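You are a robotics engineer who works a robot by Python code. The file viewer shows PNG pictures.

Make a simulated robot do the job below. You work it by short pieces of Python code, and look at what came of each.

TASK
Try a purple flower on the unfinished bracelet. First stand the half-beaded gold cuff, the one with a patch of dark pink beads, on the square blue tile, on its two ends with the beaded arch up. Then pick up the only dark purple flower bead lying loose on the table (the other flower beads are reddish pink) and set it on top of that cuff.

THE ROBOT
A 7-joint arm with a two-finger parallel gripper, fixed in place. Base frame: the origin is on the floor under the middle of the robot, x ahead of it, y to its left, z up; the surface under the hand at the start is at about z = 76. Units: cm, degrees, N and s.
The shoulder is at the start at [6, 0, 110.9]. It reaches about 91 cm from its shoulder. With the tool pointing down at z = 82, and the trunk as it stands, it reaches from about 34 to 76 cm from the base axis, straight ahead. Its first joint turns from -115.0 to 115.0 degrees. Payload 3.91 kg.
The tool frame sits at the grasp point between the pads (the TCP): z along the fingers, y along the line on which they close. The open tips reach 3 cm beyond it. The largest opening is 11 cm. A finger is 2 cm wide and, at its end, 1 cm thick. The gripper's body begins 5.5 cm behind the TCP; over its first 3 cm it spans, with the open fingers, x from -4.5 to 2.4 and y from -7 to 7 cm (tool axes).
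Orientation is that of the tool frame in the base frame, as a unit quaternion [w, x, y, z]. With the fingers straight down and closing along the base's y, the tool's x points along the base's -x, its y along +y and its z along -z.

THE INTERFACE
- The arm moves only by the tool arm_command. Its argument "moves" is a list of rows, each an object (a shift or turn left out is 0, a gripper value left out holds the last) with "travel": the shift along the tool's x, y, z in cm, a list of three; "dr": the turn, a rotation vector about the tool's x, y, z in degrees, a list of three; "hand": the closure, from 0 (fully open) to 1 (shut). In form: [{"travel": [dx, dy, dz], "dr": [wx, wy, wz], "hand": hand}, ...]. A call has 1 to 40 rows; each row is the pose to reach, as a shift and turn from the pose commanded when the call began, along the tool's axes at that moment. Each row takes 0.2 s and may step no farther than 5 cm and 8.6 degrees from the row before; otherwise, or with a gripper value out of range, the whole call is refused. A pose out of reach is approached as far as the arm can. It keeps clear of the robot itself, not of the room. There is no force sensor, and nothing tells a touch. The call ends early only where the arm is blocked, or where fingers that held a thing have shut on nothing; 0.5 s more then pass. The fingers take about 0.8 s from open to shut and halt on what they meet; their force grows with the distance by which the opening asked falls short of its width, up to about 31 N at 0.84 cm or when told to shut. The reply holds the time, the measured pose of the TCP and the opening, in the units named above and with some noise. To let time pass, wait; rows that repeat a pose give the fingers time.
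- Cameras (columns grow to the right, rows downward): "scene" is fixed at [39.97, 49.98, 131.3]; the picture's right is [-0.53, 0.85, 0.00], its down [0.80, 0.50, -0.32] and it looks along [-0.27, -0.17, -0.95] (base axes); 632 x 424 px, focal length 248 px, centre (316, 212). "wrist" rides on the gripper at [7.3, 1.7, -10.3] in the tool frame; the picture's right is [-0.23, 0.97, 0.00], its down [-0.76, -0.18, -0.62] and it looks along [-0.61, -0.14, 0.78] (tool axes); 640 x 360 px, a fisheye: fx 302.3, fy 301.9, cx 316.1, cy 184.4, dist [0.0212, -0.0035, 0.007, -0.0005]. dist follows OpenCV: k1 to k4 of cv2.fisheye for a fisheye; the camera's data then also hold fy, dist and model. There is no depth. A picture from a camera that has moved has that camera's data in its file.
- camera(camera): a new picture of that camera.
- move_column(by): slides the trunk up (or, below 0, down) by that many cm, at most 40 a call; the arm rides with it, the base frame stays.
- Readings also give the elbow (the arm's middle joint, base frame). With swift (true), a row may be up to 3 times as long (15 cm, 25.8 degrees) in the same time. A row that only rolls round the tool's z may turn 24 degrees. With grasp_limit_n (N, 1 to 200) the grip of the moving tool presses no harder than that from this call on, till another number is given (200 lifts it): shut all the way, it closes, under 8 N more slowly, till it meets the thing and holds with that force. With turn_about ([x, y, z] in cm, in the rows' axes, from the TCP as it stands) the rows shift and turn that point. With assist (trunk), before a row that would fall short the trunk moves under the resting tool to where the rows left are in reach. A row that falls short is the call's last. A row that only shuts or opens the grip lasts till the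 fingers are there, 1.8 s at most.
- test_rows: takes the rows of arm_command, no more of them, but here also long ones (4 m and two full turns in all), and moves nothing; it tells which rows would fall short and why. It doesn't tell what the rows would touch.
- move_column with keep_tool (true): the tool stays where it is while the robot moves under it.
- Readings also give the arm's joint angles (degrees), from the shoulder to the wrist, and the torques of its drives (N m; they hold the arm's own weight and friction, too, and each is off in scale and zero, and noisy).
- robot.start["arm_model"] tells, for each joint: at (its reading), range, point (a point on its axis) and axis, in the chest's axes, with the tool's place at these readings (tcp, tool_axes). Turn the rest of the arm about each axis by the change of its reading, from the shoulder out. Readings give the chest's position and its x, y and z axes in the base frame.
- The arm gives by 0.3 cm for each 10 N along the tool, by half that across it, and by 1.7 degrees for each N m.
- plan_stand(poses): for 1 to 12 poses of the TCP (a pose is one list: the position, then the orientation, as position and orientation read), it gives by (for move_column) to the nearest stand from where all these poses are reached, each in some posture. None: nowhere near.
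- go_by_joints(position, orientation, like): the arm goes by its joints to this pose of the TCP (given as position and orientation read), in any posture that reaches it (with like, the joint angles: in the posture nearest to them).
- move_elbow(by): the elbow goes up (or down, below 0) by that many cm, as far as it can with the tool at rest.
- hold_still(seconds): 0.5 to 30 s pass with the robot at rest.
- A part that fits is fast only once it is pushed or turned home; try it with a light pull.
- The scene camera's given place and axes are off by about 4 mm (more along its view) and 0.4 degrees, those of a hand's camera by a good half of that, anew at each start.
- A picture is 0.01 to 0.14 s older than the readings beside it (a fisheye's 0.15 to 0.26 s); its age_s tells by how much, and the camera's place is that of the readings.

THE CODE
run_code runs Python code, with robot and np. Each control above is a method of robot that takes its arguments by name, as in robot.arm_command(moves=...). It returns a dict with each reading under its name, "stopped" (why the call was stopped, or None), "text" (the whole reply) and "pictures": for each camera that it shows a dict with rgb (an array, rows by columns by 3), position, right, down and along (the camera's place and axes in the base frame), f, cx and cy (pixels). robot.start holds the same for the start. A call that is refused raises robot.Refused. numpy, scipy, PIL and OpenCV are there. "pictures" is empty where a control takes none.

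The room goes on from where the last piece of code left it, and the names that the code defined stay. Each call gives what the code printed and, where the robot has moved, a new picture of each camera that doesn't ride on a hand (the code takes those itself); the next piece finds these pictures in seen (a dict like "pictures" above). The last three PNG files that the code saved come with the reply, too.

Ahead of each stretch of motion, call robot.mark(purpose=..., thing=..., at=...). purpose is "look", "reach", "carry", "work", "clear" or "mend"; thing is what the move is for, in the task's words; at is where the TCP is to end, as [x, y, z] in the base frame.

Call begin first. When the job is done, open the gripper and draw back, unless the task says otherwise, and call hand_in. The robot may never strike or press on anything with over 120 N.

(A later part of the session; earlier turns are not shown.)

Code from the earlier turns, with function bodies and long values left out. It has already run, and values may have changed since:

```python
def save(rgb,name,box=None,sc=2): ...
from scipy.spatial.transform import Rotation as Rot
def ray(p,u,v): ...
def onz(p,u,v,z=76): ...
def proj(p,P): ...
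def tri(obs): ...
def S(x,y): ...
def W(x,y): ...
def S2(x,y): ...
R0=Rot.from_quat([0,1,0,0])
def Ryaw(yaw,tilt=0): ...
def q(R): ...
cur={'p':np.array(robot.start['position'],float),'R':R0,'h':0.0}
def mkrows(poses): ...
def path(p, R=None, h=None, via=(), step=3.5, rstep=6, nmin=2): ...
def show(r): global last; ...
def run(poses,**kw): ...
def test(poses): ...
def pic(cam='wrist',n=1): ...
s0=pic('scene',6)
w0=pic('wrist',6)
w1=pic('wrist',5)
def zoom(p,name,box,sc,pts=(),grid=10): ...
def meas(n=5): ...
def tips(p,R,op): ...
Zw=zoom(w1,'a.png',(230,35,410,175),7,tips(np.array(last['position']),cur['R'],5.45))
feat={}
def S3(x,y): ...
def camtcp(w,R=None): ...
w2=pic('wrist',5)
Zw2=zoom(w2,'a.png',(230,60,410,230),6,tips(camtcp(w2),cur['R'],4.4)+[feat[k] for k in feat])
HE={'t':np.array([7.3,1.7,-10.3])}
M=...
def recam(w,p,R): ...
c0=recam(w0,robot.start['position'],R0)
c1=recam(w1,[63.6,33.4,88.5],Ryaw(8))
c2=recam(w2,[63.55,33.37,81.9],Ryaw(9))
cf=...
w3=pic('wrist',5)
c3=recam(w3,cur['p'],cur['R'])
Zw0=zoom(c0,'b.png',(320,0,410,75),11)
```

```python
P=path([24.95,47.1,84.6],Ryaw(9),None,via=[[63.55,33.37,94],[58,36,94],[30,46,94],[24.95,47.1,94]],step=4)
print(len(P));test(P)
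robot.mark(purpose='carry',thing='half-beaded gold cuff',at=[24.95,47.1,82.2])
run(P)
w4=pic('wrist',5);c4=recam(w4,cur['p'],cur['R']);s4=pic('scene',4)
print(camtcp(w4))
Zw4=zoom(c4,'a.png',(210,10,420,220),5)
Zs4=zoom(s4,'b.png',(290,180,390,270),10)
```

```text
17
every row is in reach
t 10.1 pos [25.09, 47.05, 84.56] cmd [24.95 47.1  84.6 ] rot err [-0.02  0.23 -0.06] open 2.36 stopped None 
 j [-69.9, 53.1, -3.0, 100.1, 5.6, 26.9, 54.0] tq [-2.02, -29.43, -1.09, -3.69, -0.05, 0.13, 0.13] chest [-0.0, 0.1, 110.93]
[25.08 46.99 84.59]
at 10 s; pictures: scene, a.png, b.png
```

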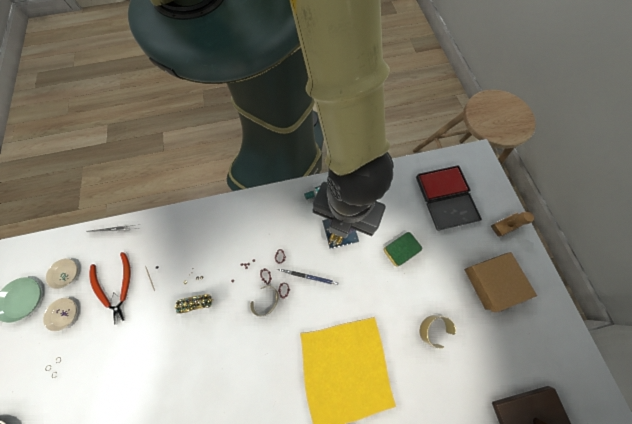

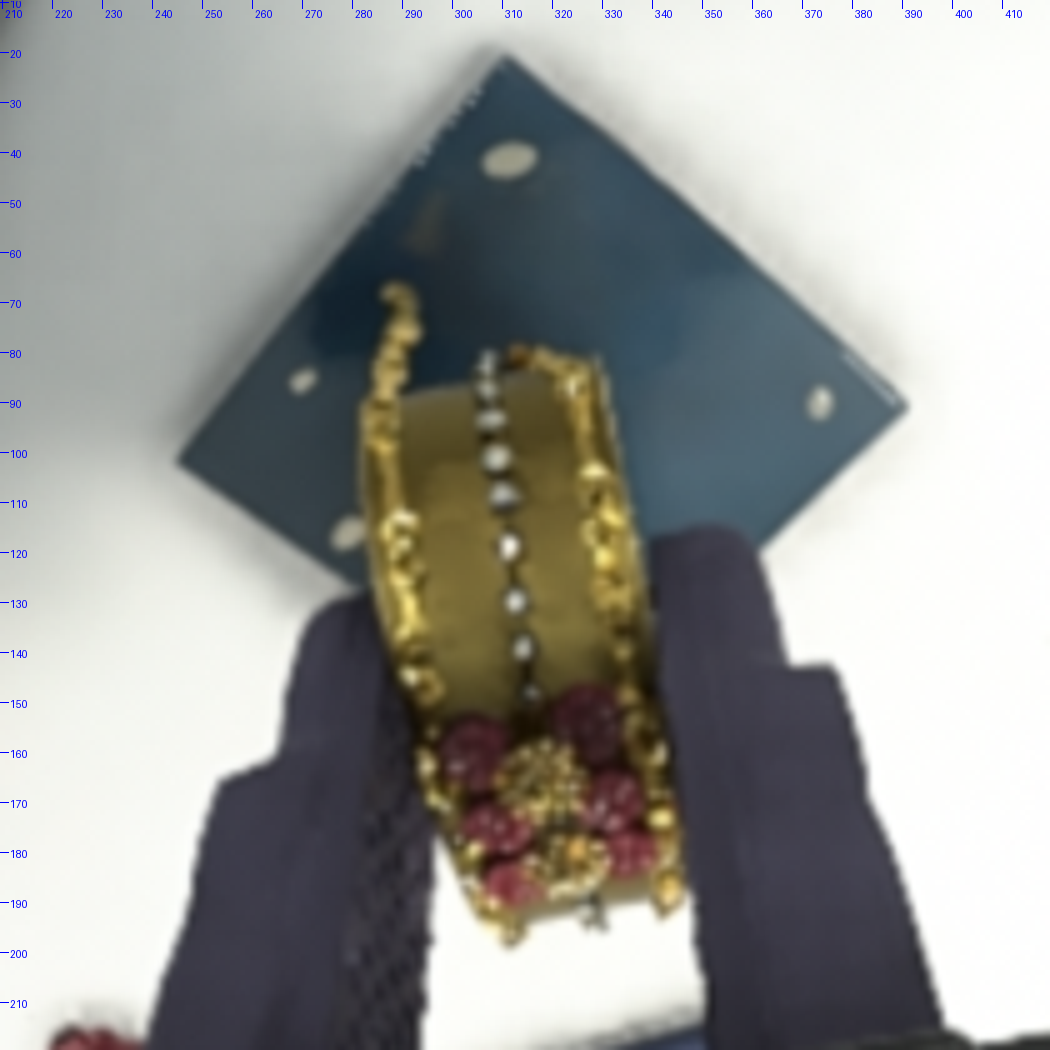

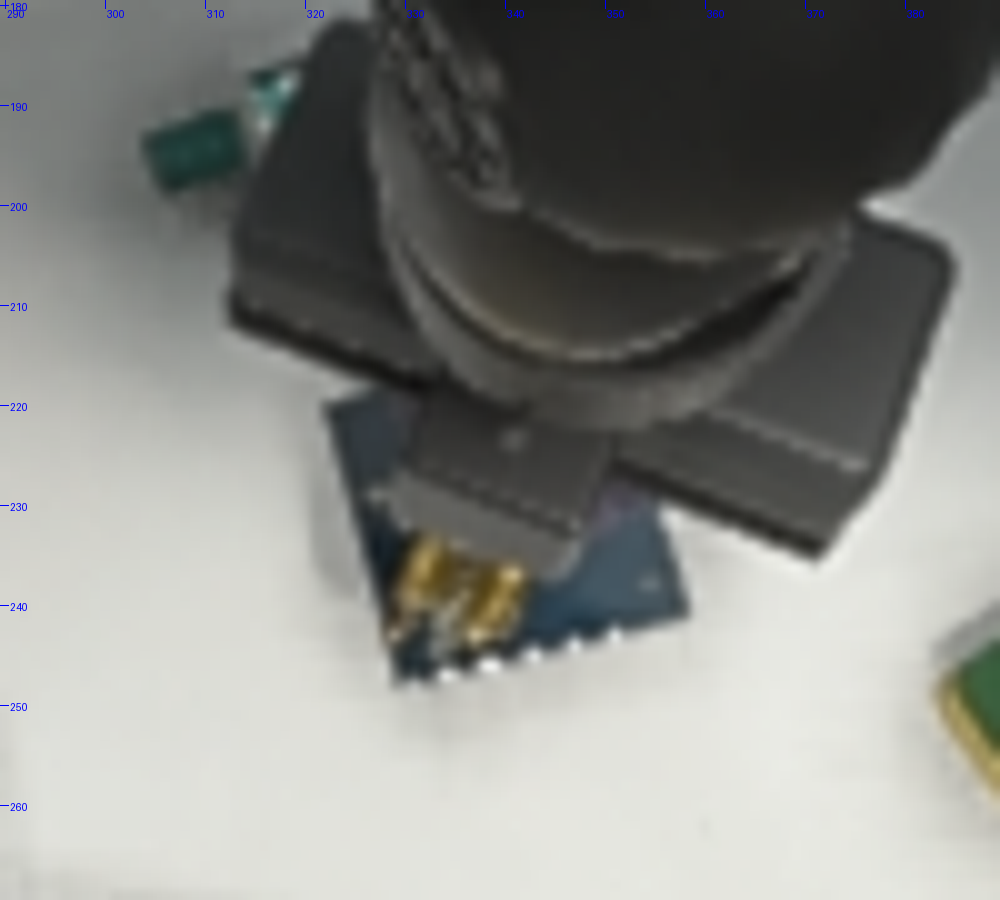

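```python
for n,a,b in [('t1',(176,460),(106,422)),('t3',(909,406),(905,272)),('b1',(510,160),(451,57)),('b2',(303,381),(245,318)),('b3',(820,403),(815,285)),('b4',(349,534),(310,492))]:
    print(n,tri([(c4,*Zw4(*a)),(c0,*Zw0(*b))]),tri([(w4,*Zw4(*a)),(w0,*Zw0(*b))]))
for z in (76,76.3,76.6):
    a,b,c=[onz(c4,*Zw4(*k),z) for k in ((176,460),(909,406),(506,52))]
    print(z,a,b,c,(a+b)/2,np.linalg.norm(a-b),np.linalg.norm(a-c),np.linalg.norm(c-b))
save(w4['rgb'],'a.png')
Zs0=zoom(s0,'b.png',(310,200,370,260),16)
```

```text
t1 (array([24.76, 42.35, 76.38]), [array([-0.2, -0.3]), array([0.1, 0.1])]) (array([25.06, 42.21, 76.02]), [array([0.4, 0.5]), array([-0.2, -0.3])])
t3 (array([24.51, 51.93, 76.81]), [array([-0.4, -0. ]), array([ 0.2, -0. ])]) (array([25.01, 52.09, 75.74]), [array([-0.5, -0. ]), array([ 0.3, -0.1])])
b1 (array([21.19, 47.1 , 76.45]), [array([0., 0.]), array([-0., -0.])]) (array([21.49, 47.04, 75.81]), [array([0.8, 1. ]), array([-0.4, -0.5])])
b2 (array([23.86, 44.2 , 76.3 ]), [array([-0.2, -0.3]), array([0.1, 0.1])]) (array([24.18, 44.08, 75.85]), [array([0.5, 0.5]), array([-0.2, -0.3])])
b3 (array([24.57, 50.86, 76.47]), [array([0.2, 0. ]), array([-0.1, -0. ])]) (array([25.08, 50.97, 75.41]), [array([0.3, 0.1]), array([-0.1, -0. ])])
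b4 (array([26.09, 44.53, 76.39]), [array([-0.2, -0.1]), array([0.1, 0.1])]) (array([26.45, 44.41, 75.9 ]), [array([0.5, 0.4]), array([-0.2, -0.2])])
76 [24.93 42.26 76.  ] [24.82 52.15 76.  ] [19.91 47.14 76.  ] [24.88 47.2  76.  ] 9.893652848110197 7.009279268719125 7.017669556163674
76.3 [24.81 42.34 76.3 ] [24.71 52.08 76.3 ] [19.87 47.15 76.3 ] [24.76 47.21 76.3 ] 9.736610739410036 6.898020867628347 6.90627797590711
76.6 [24.69 42.43 76.6 ] [24.59 52.01 76.6 ] [19.83 47.16 76.6 ] [24.64 47.22 76.6 ] 9.57956863070987 6.786762466537567 6.794886395650542
at 10 s; pictures: a.png, b.png
```

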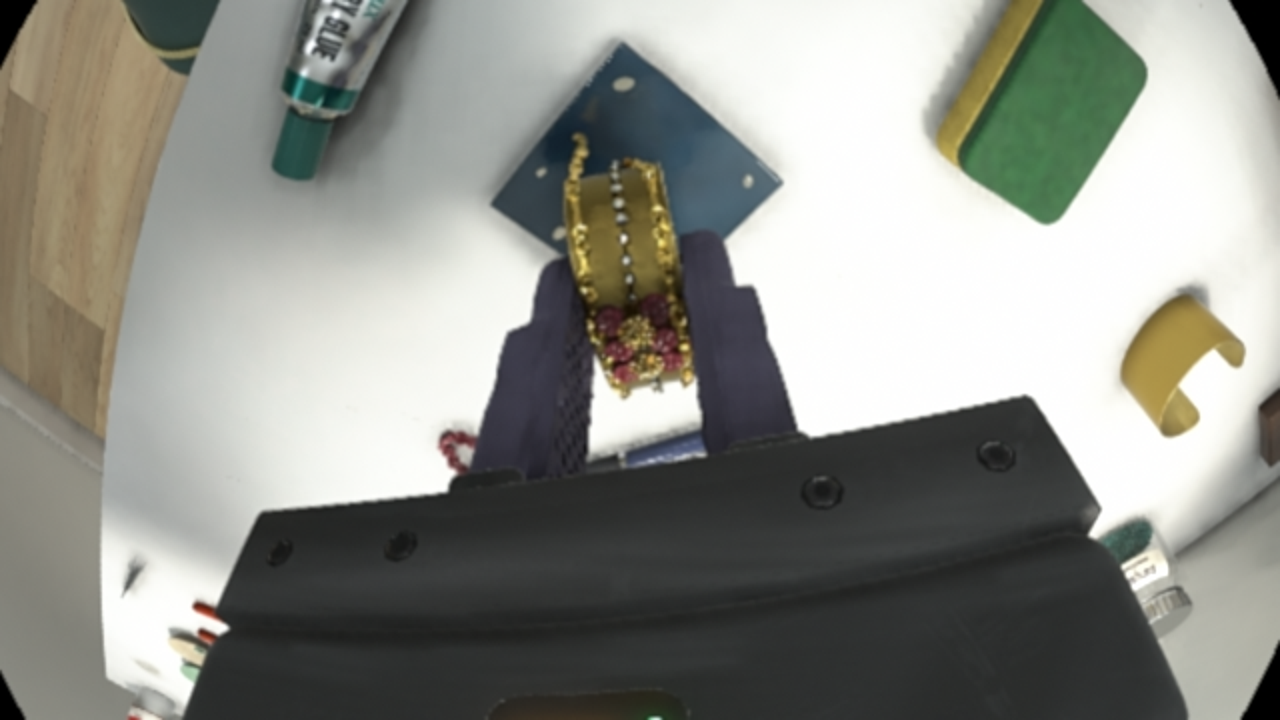

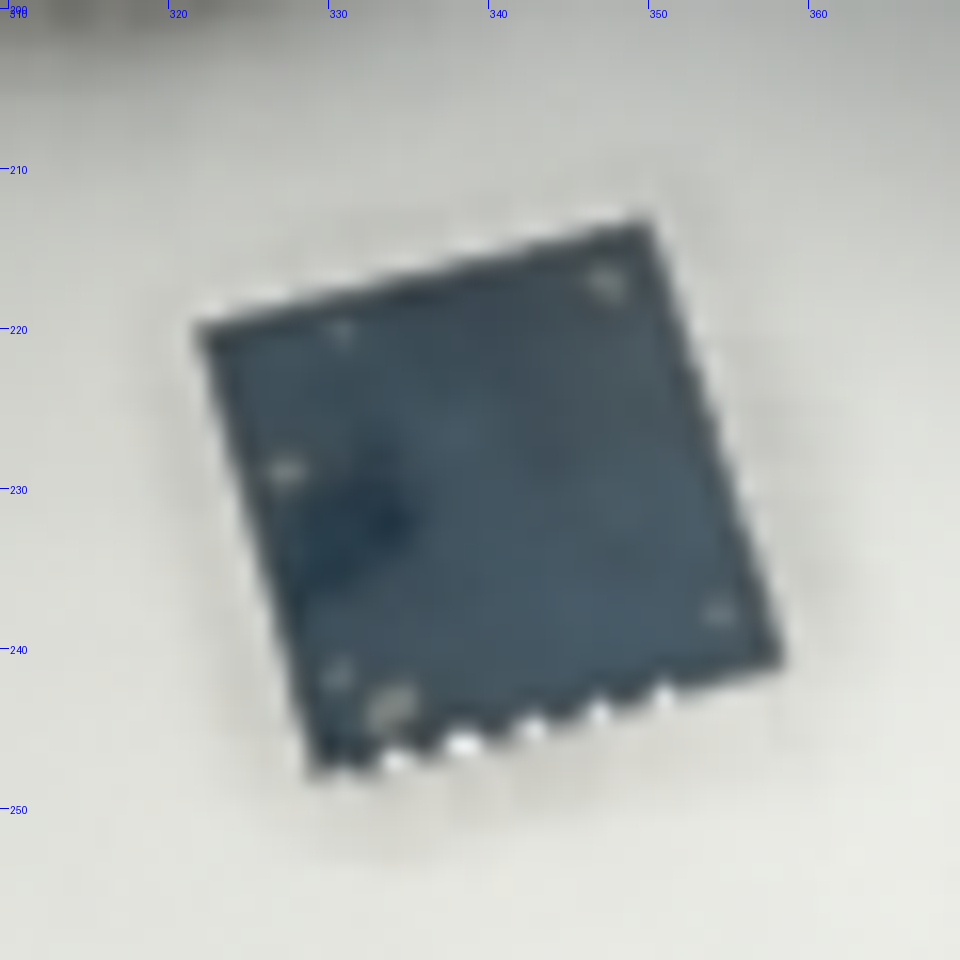

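```python
run(path([24.78,47.2,82.17],step=1.0))
w5=pic('wrist',5);c5=recam(w5,cur['p'],cur['R'])
print(camtcp(w5))
Zw5=zoom(c5,'a.png',(210,10,420,220),5)
```

```text
t 11.5 pos [24.67, 47.08, 82.28] cmd [24.78 47.2  82.17] rot err [-0.01  0.11 -0.06] open 2.36 stopped None 
 j [-70.1, 56.0, -2.8, 99.2, 5.9, 24.8, 54.1] tq [-1.81, -25.61, -1.33, -3.18, 0.02, 0.1, 0.11] chest [-0.03, 0.03, 110.94]
[24.94 47.13 82.38]
at 12 s; pictures: scene, a.png
```

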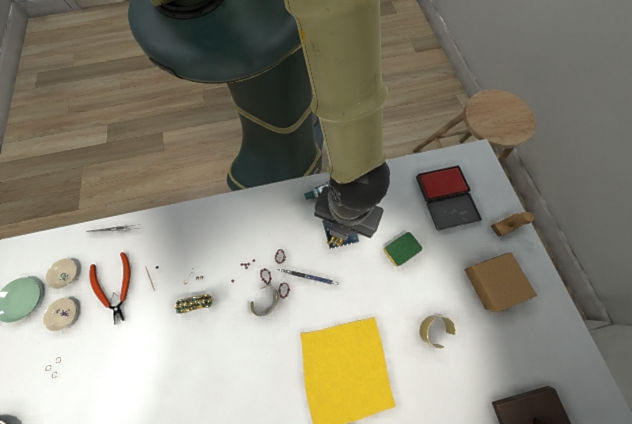

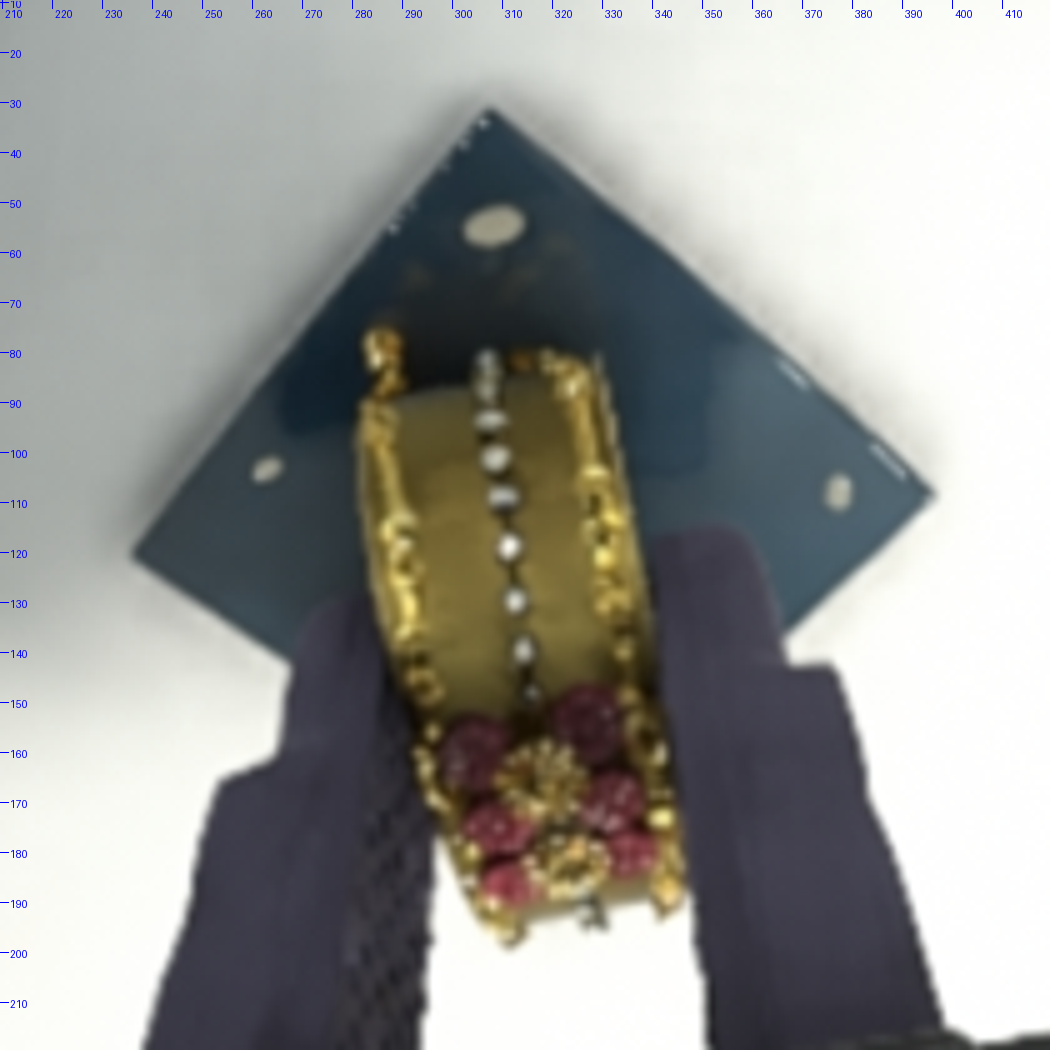

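```python
robot.mark(purpose='clear',thing='half-beaded gold cuff',at=[26.5,41,88])
cur['h']=0.78
run([(cur['p'],cur['R'],0.77),(cur['p'],cur['R'],0.70),(cur['p']+[0,0,0.3],cur['R'],0.62)])
w6=pic('wrist',6);c6=recam(w6,cur['p'],cur['R']);print(camtcp(w6))
run(path([26.5,41,88],via=[[24.78,47.2,88],[24.78,47.2,88.5]],step=2.5))
w7=pic('wrist',6);c7=recam(w7,cur['p'],cur['R']);print(camtcp(w7))
Zw6=zoom(c6,'a.png',(260,70,380,210),8)
save(w7['rgb'],'b.png')
```

```text
t 13.6 pos [24.82, 47.15, 82.47] cmd [24.78 47.2  82.47] rot err [-0.01  0.11 -0.06] open 4.19 stopped None 
 j [-70.2, 55.9, -2.9, 99.4, 5.9, 24.8, 54.2] tq [-3.16, -28.98, -0.9, -3.53, -0.09, 0.31, 0.18] chest [-0.0, 0.08, 110.92]
[24.81 47.07 82.41]
t 15.1 pos [26.65, 40.96, 87.98] cmd [26.5 41.  88. ] rot err [-0.01  0.11 -0.06] open 4.19 stopped None 
 j [-65.0, 45.1, -2.5, 112.0, 4.9, 22.9, 49.6] tq [-2.65, -25.4, -1.3, -4.25, -0.08, 0.39, 0.1] chest [-0.0, 0.07, 110.92]
[26.67 40.85 88.06]
at 16 s; pictures: scene, a.png, b.png
```

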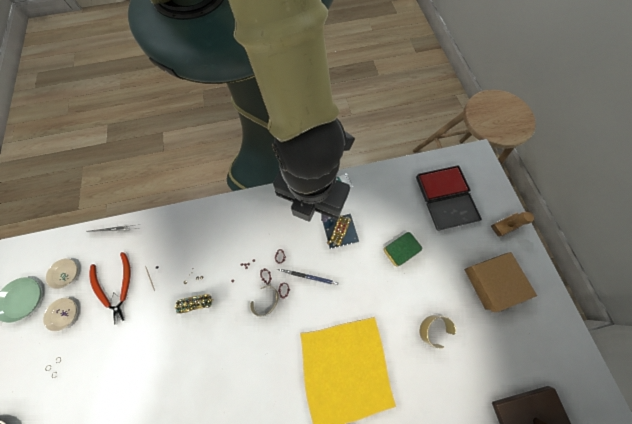

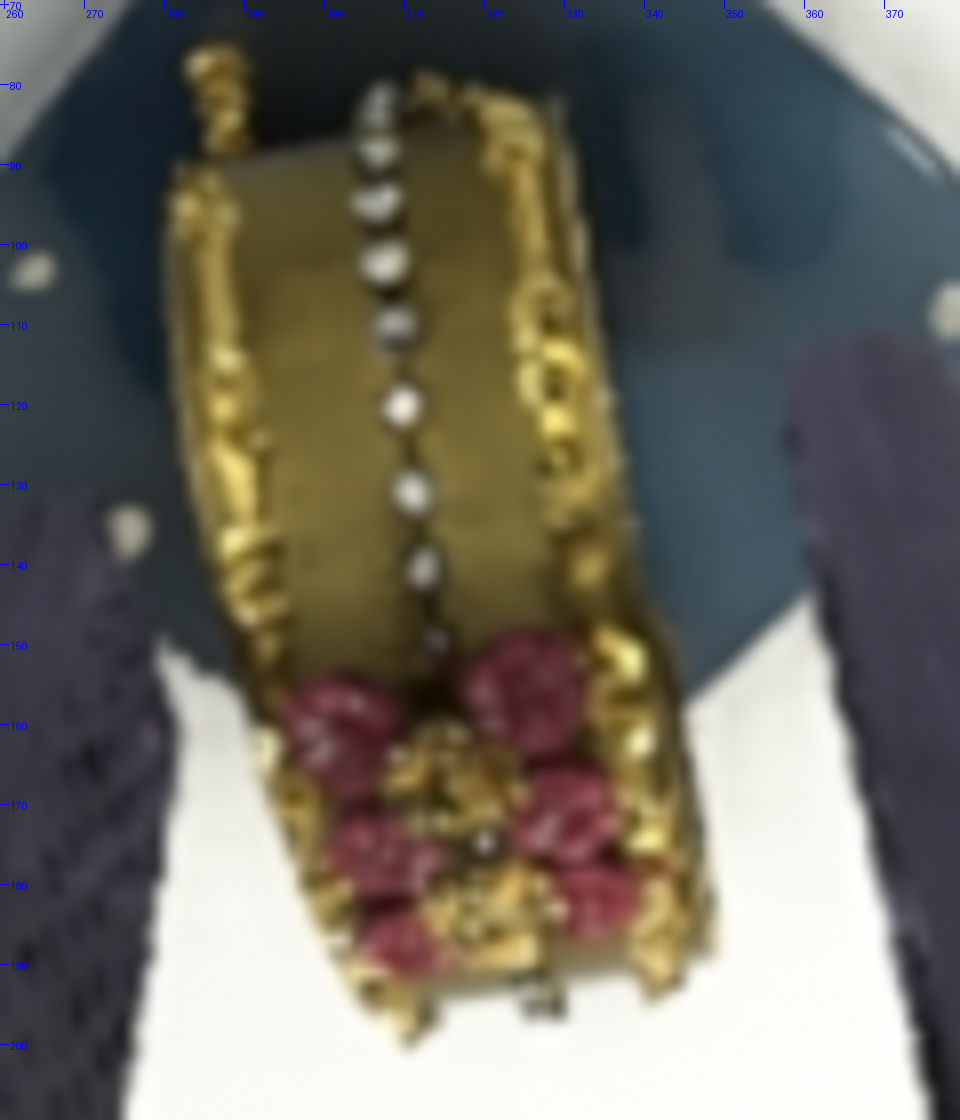

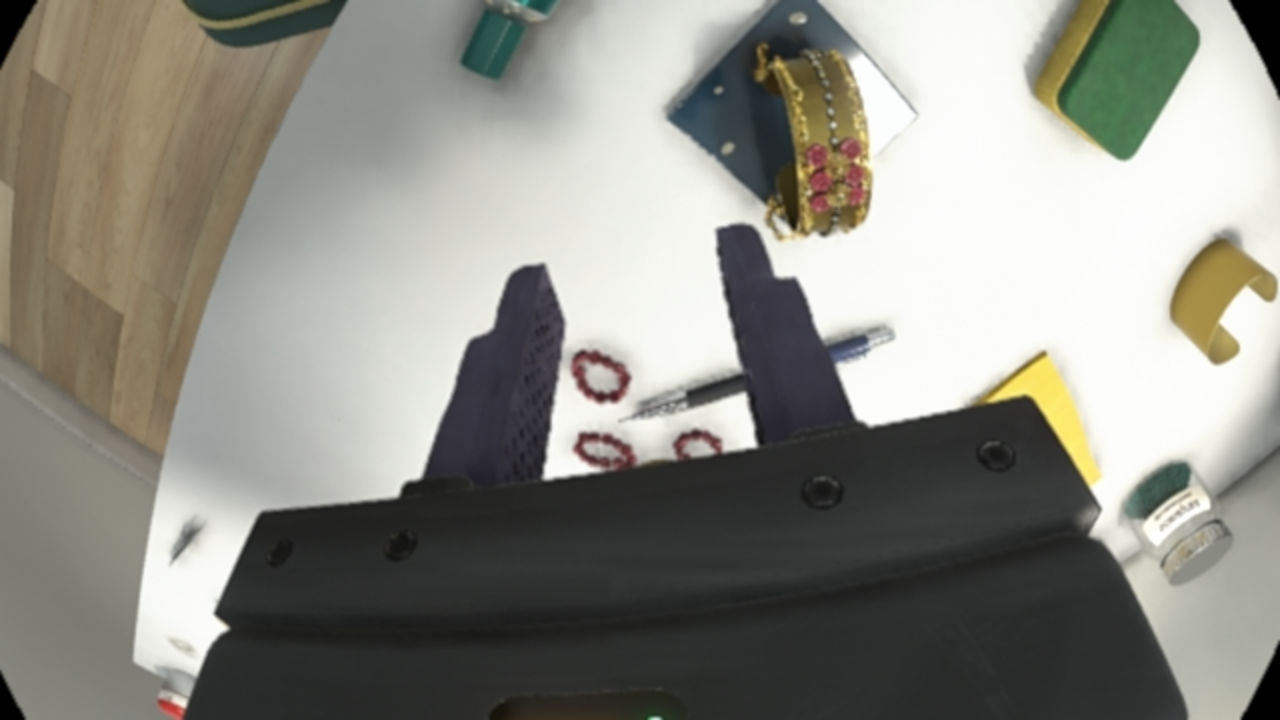

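```python
s7=pic('scene',6)
Zw7=zoom(c7,'a.png',(325,0,465,130),8)
Zs7=zoom(s7,'b.png',(310,200,370,260),16)
Zw6b=zoom(c6,'c.png',(210,10,420,220),5)
```

```text
at 16 s; pictures: a.png, b.png, c.png
```

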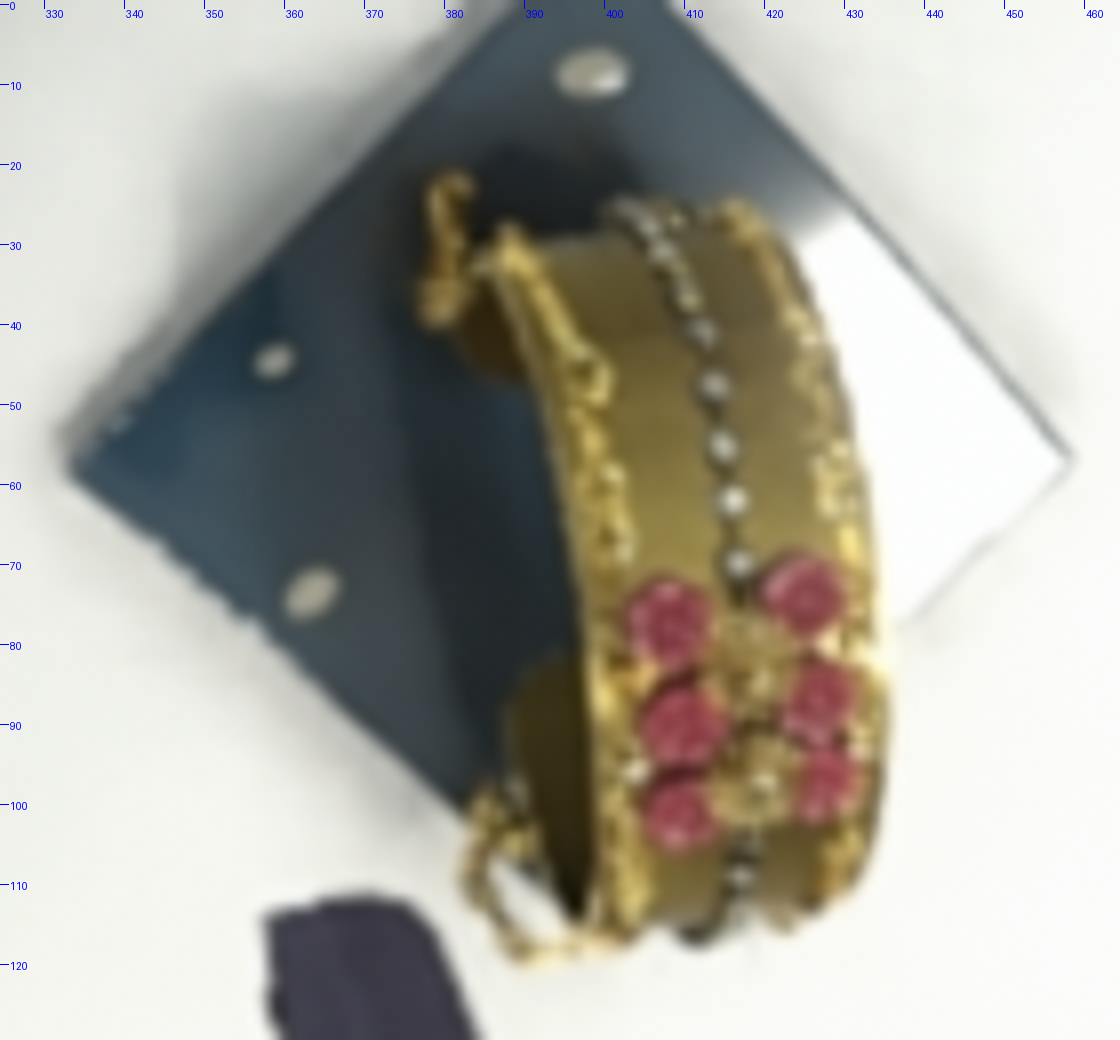

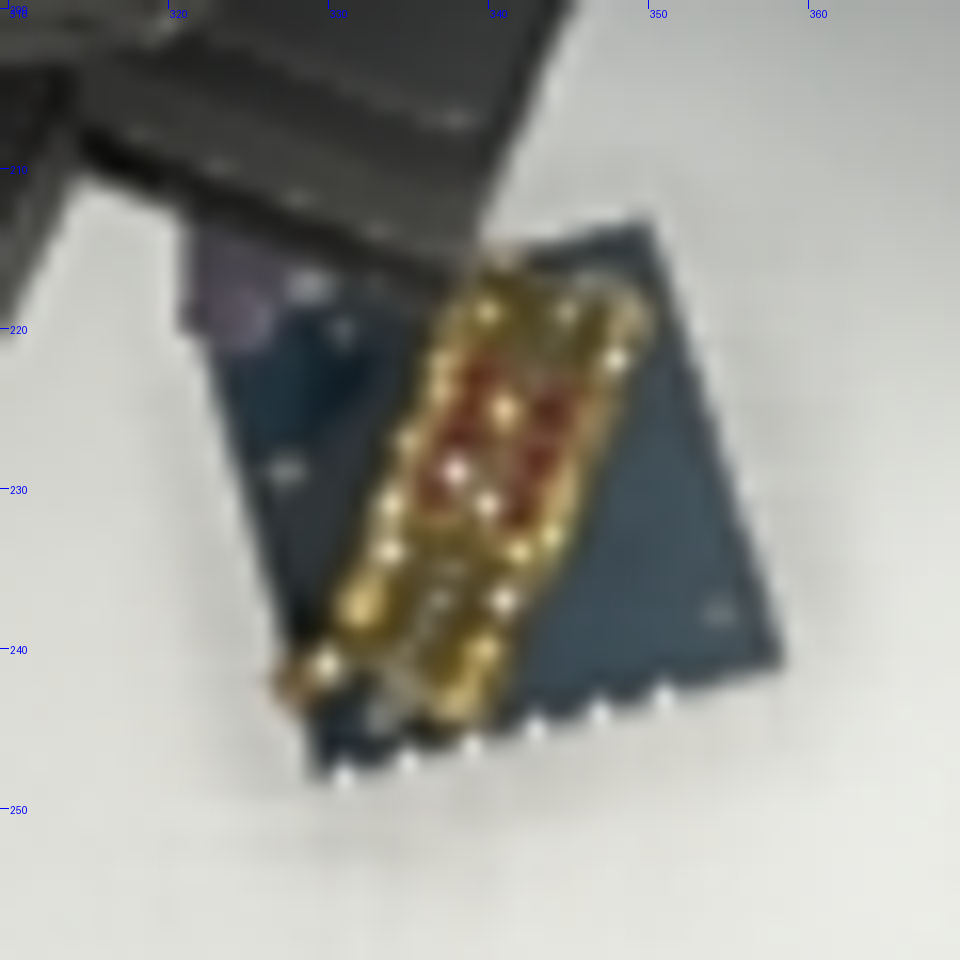

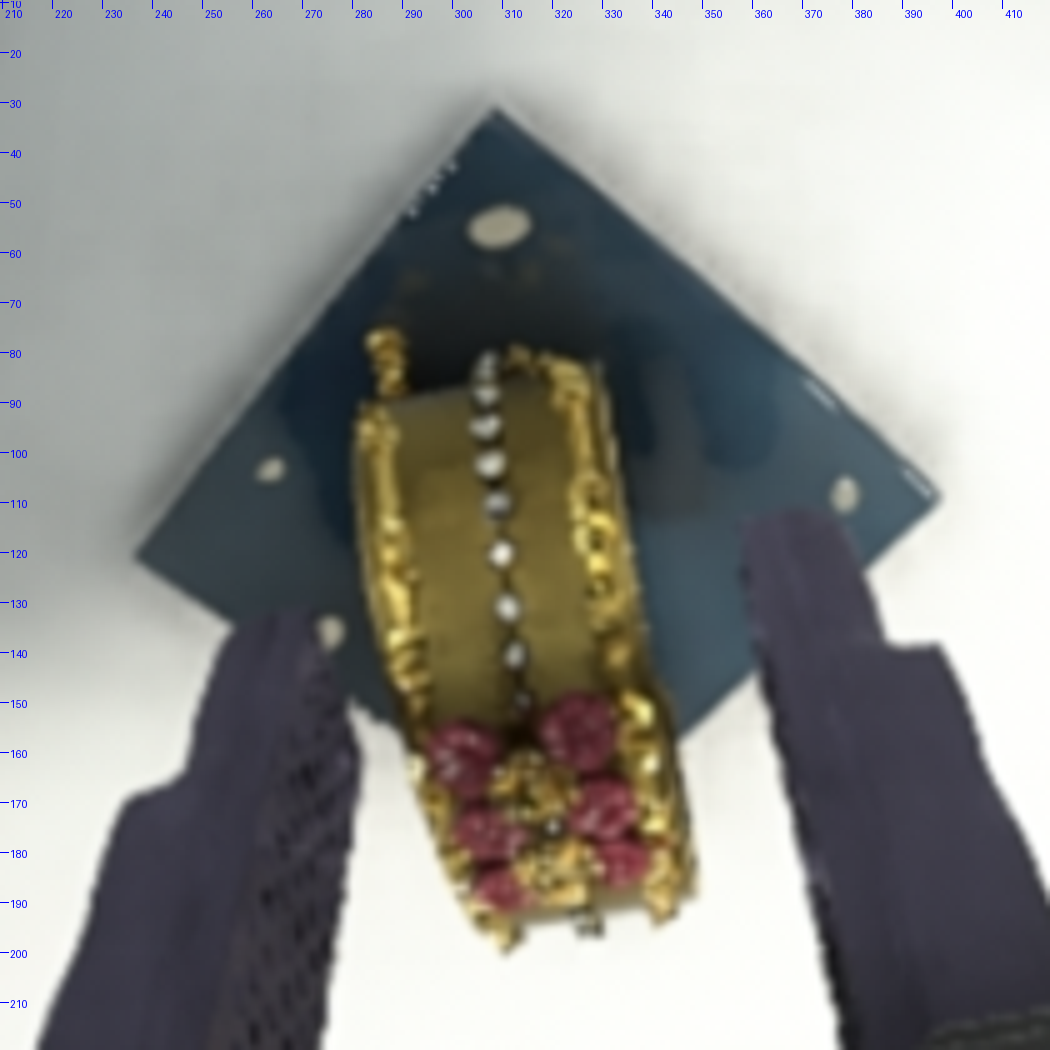

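```python
c6=recam(w6,[24.78,47.2,82.35],Ryaw(9))
F={}
cf2=[('L1',(340,728),(669,621)),('R1',(529,690),(803,595)),('L2',(383,853),(683,723)),('R2',(566,815),(820,699)),('L3',(403,942),(679,813)),('R3',(594,900),(822,784)),('g1',(450,778),(746,658)),('g2',(490,917),(752,778)),
('s1',(436,640),(739,563)),('s2',(424,568),(733,500)),('s3',(411,492),(722,445)),('s4',(402,405),(713,384)),('s5',(394,323),(701,329)),('s6',(384,263),(686,295)),('s7',(377,201),(662,250))]
for n,a,b in cf2:
    X,e=tri([(c6,*Zw6(*a)),(c7,*Zw7(*b))]);F[n]=X
    print(n,X,e,Rot.from_euler('z',-9,degrees=True).apply(X-[24.78,47.2,0]))
for n,a,b in [('b1',(499,227),(593,73)),('b2',(271,469),(274,361)),('b4',(331,633),(312,592)),('t3',(941,497),(1075,458)),('t1',(134,556),(65,470))]:
    X,e=tri([(c6,*Zw6b(*a)),(c7,*Zw7(*b))]);F[n]=X;print(n,X,e)
for a in [(500,378),(470,350),(560,655),(520,680)]:
    X=onz(c7,*Zw7(*a),76.4);print(X,Rot.from_euler('z',-9,degrees=True).apply(X-[24.78,47.2,0]))
```

```text
L1 [24.74 46.57 81.45] [array([-0.4, -0.5]), array([0.3, 0.3])] [-0.14 -0.62 81.45]
R1 [24.55 47.62 81.45] [array([-0.7, -0.8]), array([0.5, 0.6])] [-0.16  0.45 81.45]
L2 [25.55 46.72 81.54] [array([-0.7, -0.8]), array([0.5, 0.6])] [ 0.68 -0.59 81.54]
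R2 [25.34 47.79 81.56] [array([-0.6, -0.7]), array([0.5, 0.5])] [ 0.64  0.49 81.56]
L3 [26.33 46.78 81.4 ] [array([-0.5, -0.5]), array([0.4, 0.4])] [ 1.47 -0.66 81.4 ]
R3 [26.1  47.93 81.4 ] [array([-0.5, -0.5]), array([0.4, 0.4])] [ 1.42  0.51 81.4 ]
g1 [24.99 47.15 81.62] [array([-0.7, -0.8]), array([0.5, 0.6])] [ 0.2  -0.08 81.62]
g2 [25.98 47.3  81.61] [array([-0.9, -1. ]), array([0.7, 0.8])] [ 1.2  -0.09 81.61]
s1 [24.34 47.14 81.25] [array([-0.2, -0.3]), array([0.2, 0.2])] [-0.44  0.01 81.25]
s2 [23.89 47.09 81.19] [array([-0.6, -0.7]), array([0.4, 0.5])] [-0.9   0.03 81.19]
s3 [23.52 47.05 80.99] [array([-0.6, -0.8]), array([0.4, 0.6])] [-1.27  0.05 80.99]
s4 [23.11 47.03 80.74] [array([-0.6, -0.8]), array([0.4, 0.6])] [-1.68  0.09 80.74]
s5 [22.75 47.01 80.44] [array([-0.6, -0.8]), array([0.4, 0.6])] [-2.04  0.13 80.44]
s6 [22.54 46.97 80.1 ] [array([-0.4, -0.5]), array([0.3, 0.4])] [-2.25  0.12 80.1 ]
s7 [22.3  46.92 79.66] [array([-0.8, -1.2]), array([0.6, 0.9])] [-2.49  0.11 79.66]
b1 [21.19 47.08 76.7 ] [array([-0.4, -0.7]), array([0.3, 0.6])]
b2 [23.82 44.25 76.62] [array([-0.4, -0.6]), array([0.3, 0.5])]
b4 [26.1  44.6  76.48] [array([-0.5, -0.7]), array([0.4, 0.6])]
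t3 [24.59 51.94 76.8 ] [array([-0.3, -0.4]), array([0.3, 0.3])]
t1 [24.82 42.36 76.48] [array([-0.5, -0.7]), array([0.4, 0.6])]
[24.03 46.33 76.4 ] [-0.88 -0.74 76.4 ]
[23.76 46.05 76.4 ] [-1.18 -0.98 76.4 ]
[26.77 46.99 76.4 ] [ 1.93 -0.52 76.4 ]
[27.02 46.6  76.4 ] [ 2.12 -0.94 76.4 ]
at 16 s; pictures: none, as the robot has not moved
```

```python
P=path([53.3,17.1,82.3],Ryaw(-15),0.8,via=[[48,21.8,89],[53.3,17.1,87]],step=4)
print(len(P));test(P)
robot.mark(purpose='reach',thing='dark purple flower bead',at=[53.3,17.1,79.1])
run(P)
w8=pic('wrist',6);c8=recam(w8,cur['p'],cur['R']);print(camtcp(w8))
s8=pic('scene',4)
Zw8=zoom(c8,'a.png',(260,60,380,170),9,tips(cur['p'],cur['R'],last['opening'])+[[53.3,17.1,76.2]])
save(w8['rgb'],'b.png')
```

```text
13
every row is in reach
t 19.4 pos [53.27, 16.96, 82.4] cmd [53.3 17.1 82.3] rot err [-0.11  0.01 -0.18] open 2.3 stopped None 
 j [-21.4, 55.6, -2.5, 100.6, 5.5, 23.8, 29.8] tq [-2.54, -27.48, -0.87, -3.15, -0.05, 0.2, 0.13] chest [-0.0, 0.07, 110.92]
[53.24 16.84 82.38]
at 19 s; pictures: scene, a.png, b.png
```

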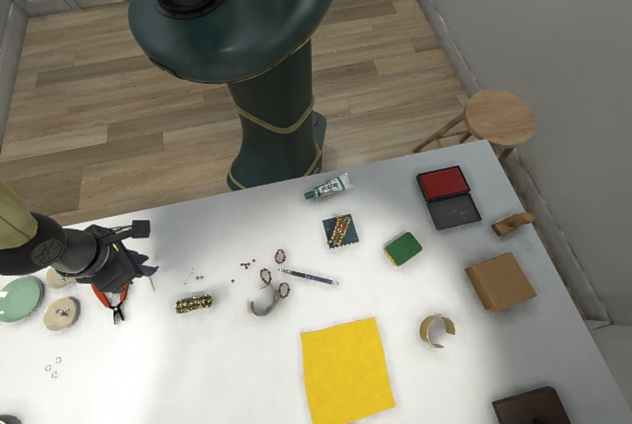

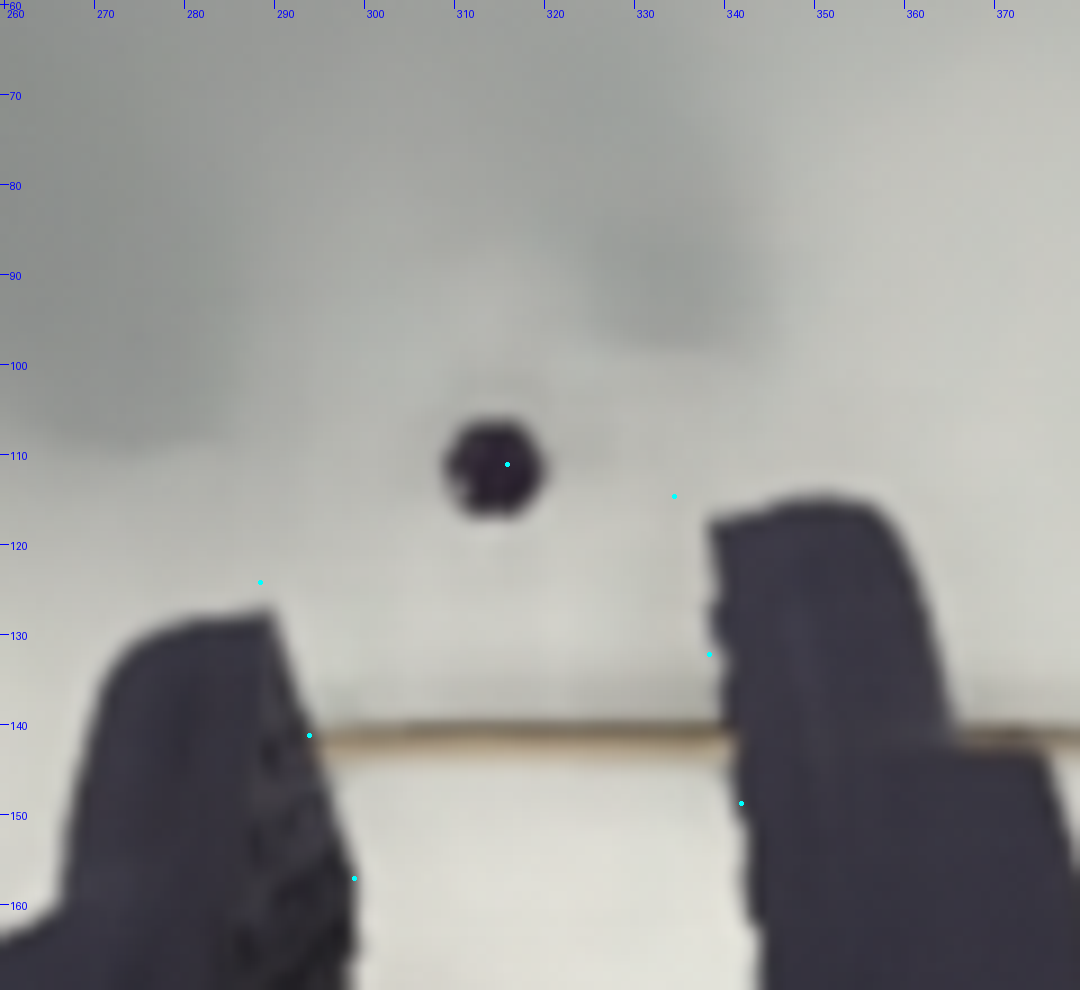

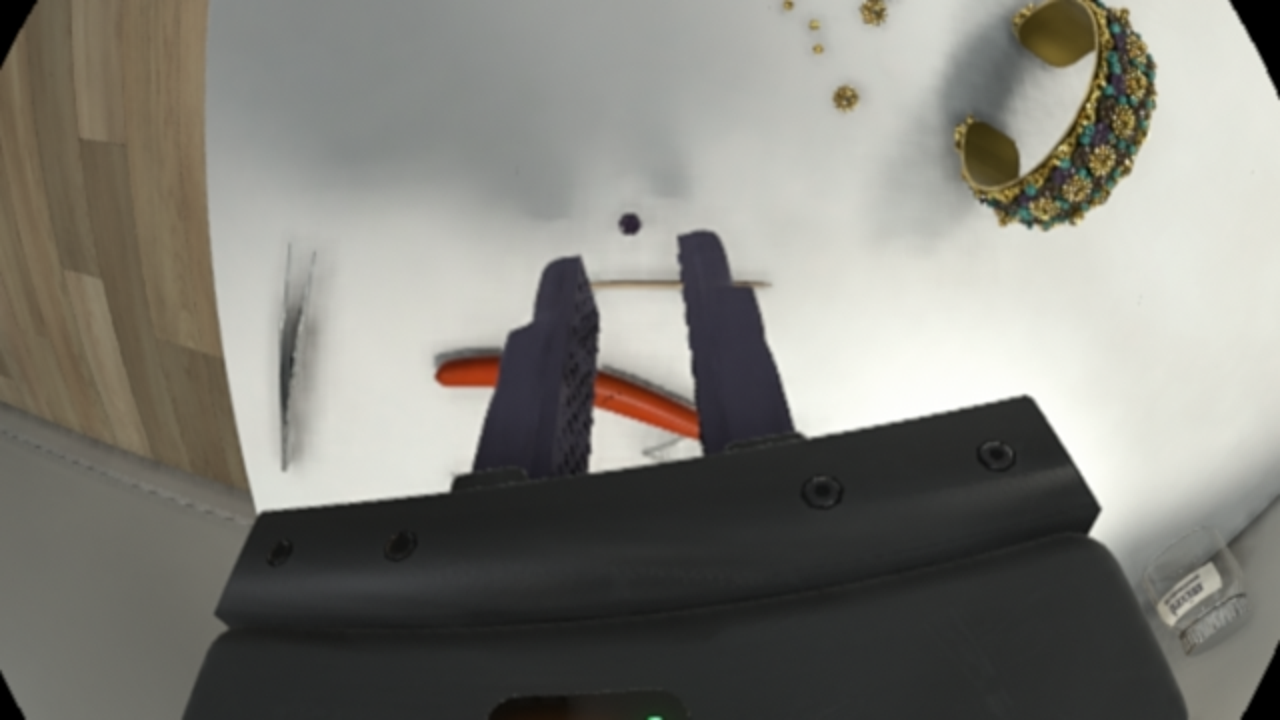

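```python
fl=onz(c8,*Zw8(494,468),76.1);print(fl)
off=np.array([-0.07,0.09,0])
tgt=fl-cur['R'].apply(off);tgt[2]=79.12;print(tgt)
run(path(tgt,None,0.85,step=1.2))
w9=pic('wrist',6);c9=recam(w9,cur['p'],cur['R']);print(camtcp(w9))
Zw9=zoom(c9,'a.png',(260,80,380,190),9,[cur['p']+cur['R'].apply(off+[0,0,3])])
save(w9['rgb'],'b.png')
```

```text
[53.32 16.99 76.1 ]
[53.23 16.92 79.12]
t 20.6 pos [53.26, 16.97, 79.01] cmd [53.23 16.92 79.12] rot err [-0.11  0.01 -0.18] open 1.68 stopped None 
 j [-21.1, 59.7, -2.2, 99.3, 5.7, 21.0, 29.6] tq [-2.18, -28.79, -1.2, -3.41, -0.05, 0.17, 0.17] chest [-0.0, 0.08, 110.92]
[53.14 16.84 78.99]
at 21 s; pictures: scene, a.png, b.png
```

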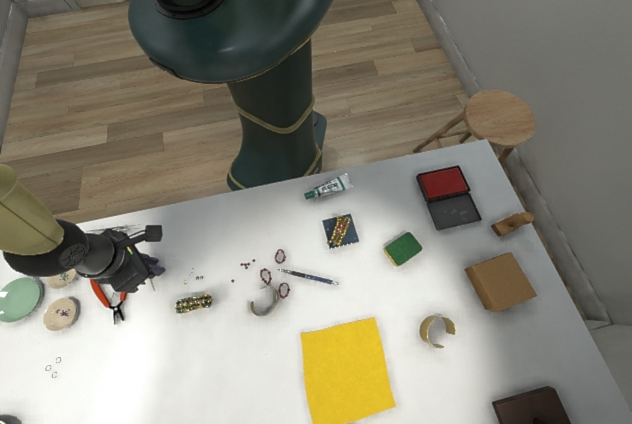

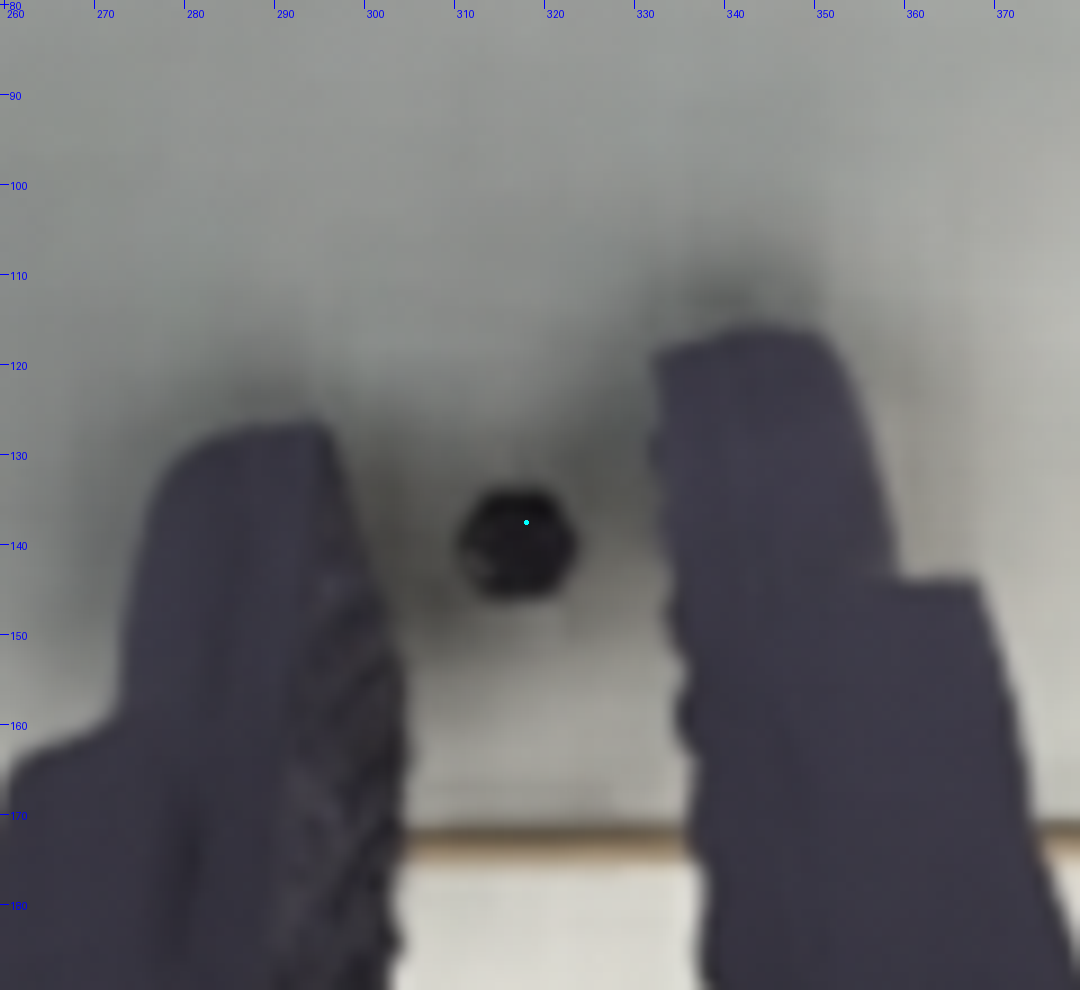

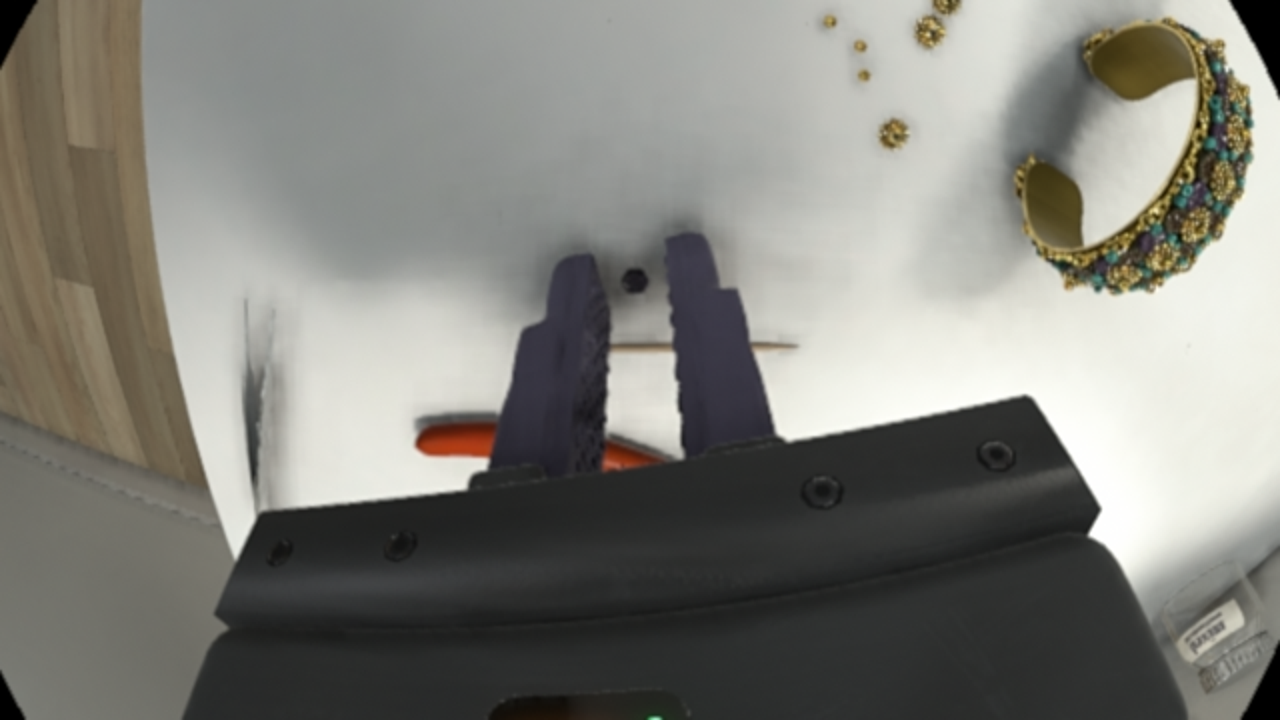

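```python
m8=recam(w8,[53.26,16.95,82.38],Ryaw(-15));m9=recam(w9,[53.2,16.88,79.0],Ryaw(-15))
m2=recam(w2,[63.68,33.27,81.77],Ryaw(9));m1=recam(w1,[63.85,33.33,88.6],Ryaw(8))
print(tri([(m8,*Zw8(494,468)),(m9,*Zw9(517,544))]))
print(tri([(m8,*Zw8(494,468)),(m9,*Zw9(517,544)),(m2,*W(88,10))]))
for a,b in [((845,98),(893,133)),((818,48),(864,75)),((814,25),(860,46)),((873,12),(930,32)),((771,285),(798,346))]:
    print(tri([(m8,*W(*a)),(m9,*W(*b))]))
print(tri([(m8,*W(771,285)),(m9,*W(798,346)),(m2,*W(189,100)),(m1,*W(290,58))]))
print(tri([(m8,*W(845,98)),(m9,*W(893,133)),(s0,*S(277,461)),(c0,*W(529,423))]))
im=w9['rgb'][100:180,270:370];save(np.clip(255*(im/160)**0.7,0,255),'a.png',None,10)
```

```text
(array([53.29, 16.86, 76.18]), [array([ 0.5, -0. ]), array([-0.5,  0. ])])
(array([53.46, 16.77, 75.79]), [array([0.5, 0.1]), array([-0.5, -0.5]), array([-0.2,  0.3])])
(array([52.49, 24.09, 76.12]), [array([ 0.1, -0.1]), array([-0.1,  0.1])])
(array([50.76, 23.78, 76.56]), [array([-0.1,  0.3]), array([ 0.2, -0.3])])
(array([50.16, 23.95, 76.41]), [array([-0.1,  0.2]), array([ 0.1, -0.2])])
(array([50.45, 25.64, 76.34]), [array([-0.1,  0.3]), array([ 0.1, -0.3])])
(array([57.43, 19.87, 75.89]), [array([ 0.4, -0.2]), array([-0.5,  0.2])])
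(array([57.61, 19.9 , 75.6 ]), [array([ 0.8, -0.5]), array([-0.3, -0.7]), array([0.8, 0.5]), array([-1.3,  0.3])])
(array([52.65, 24.22, 75.53]), [array([-0.1, -1. ]), array([-1.3, -1.6]), array([-0.5,  0.3]), array([0.3, 0.2])])
at 21 s; pictures: a.png
```

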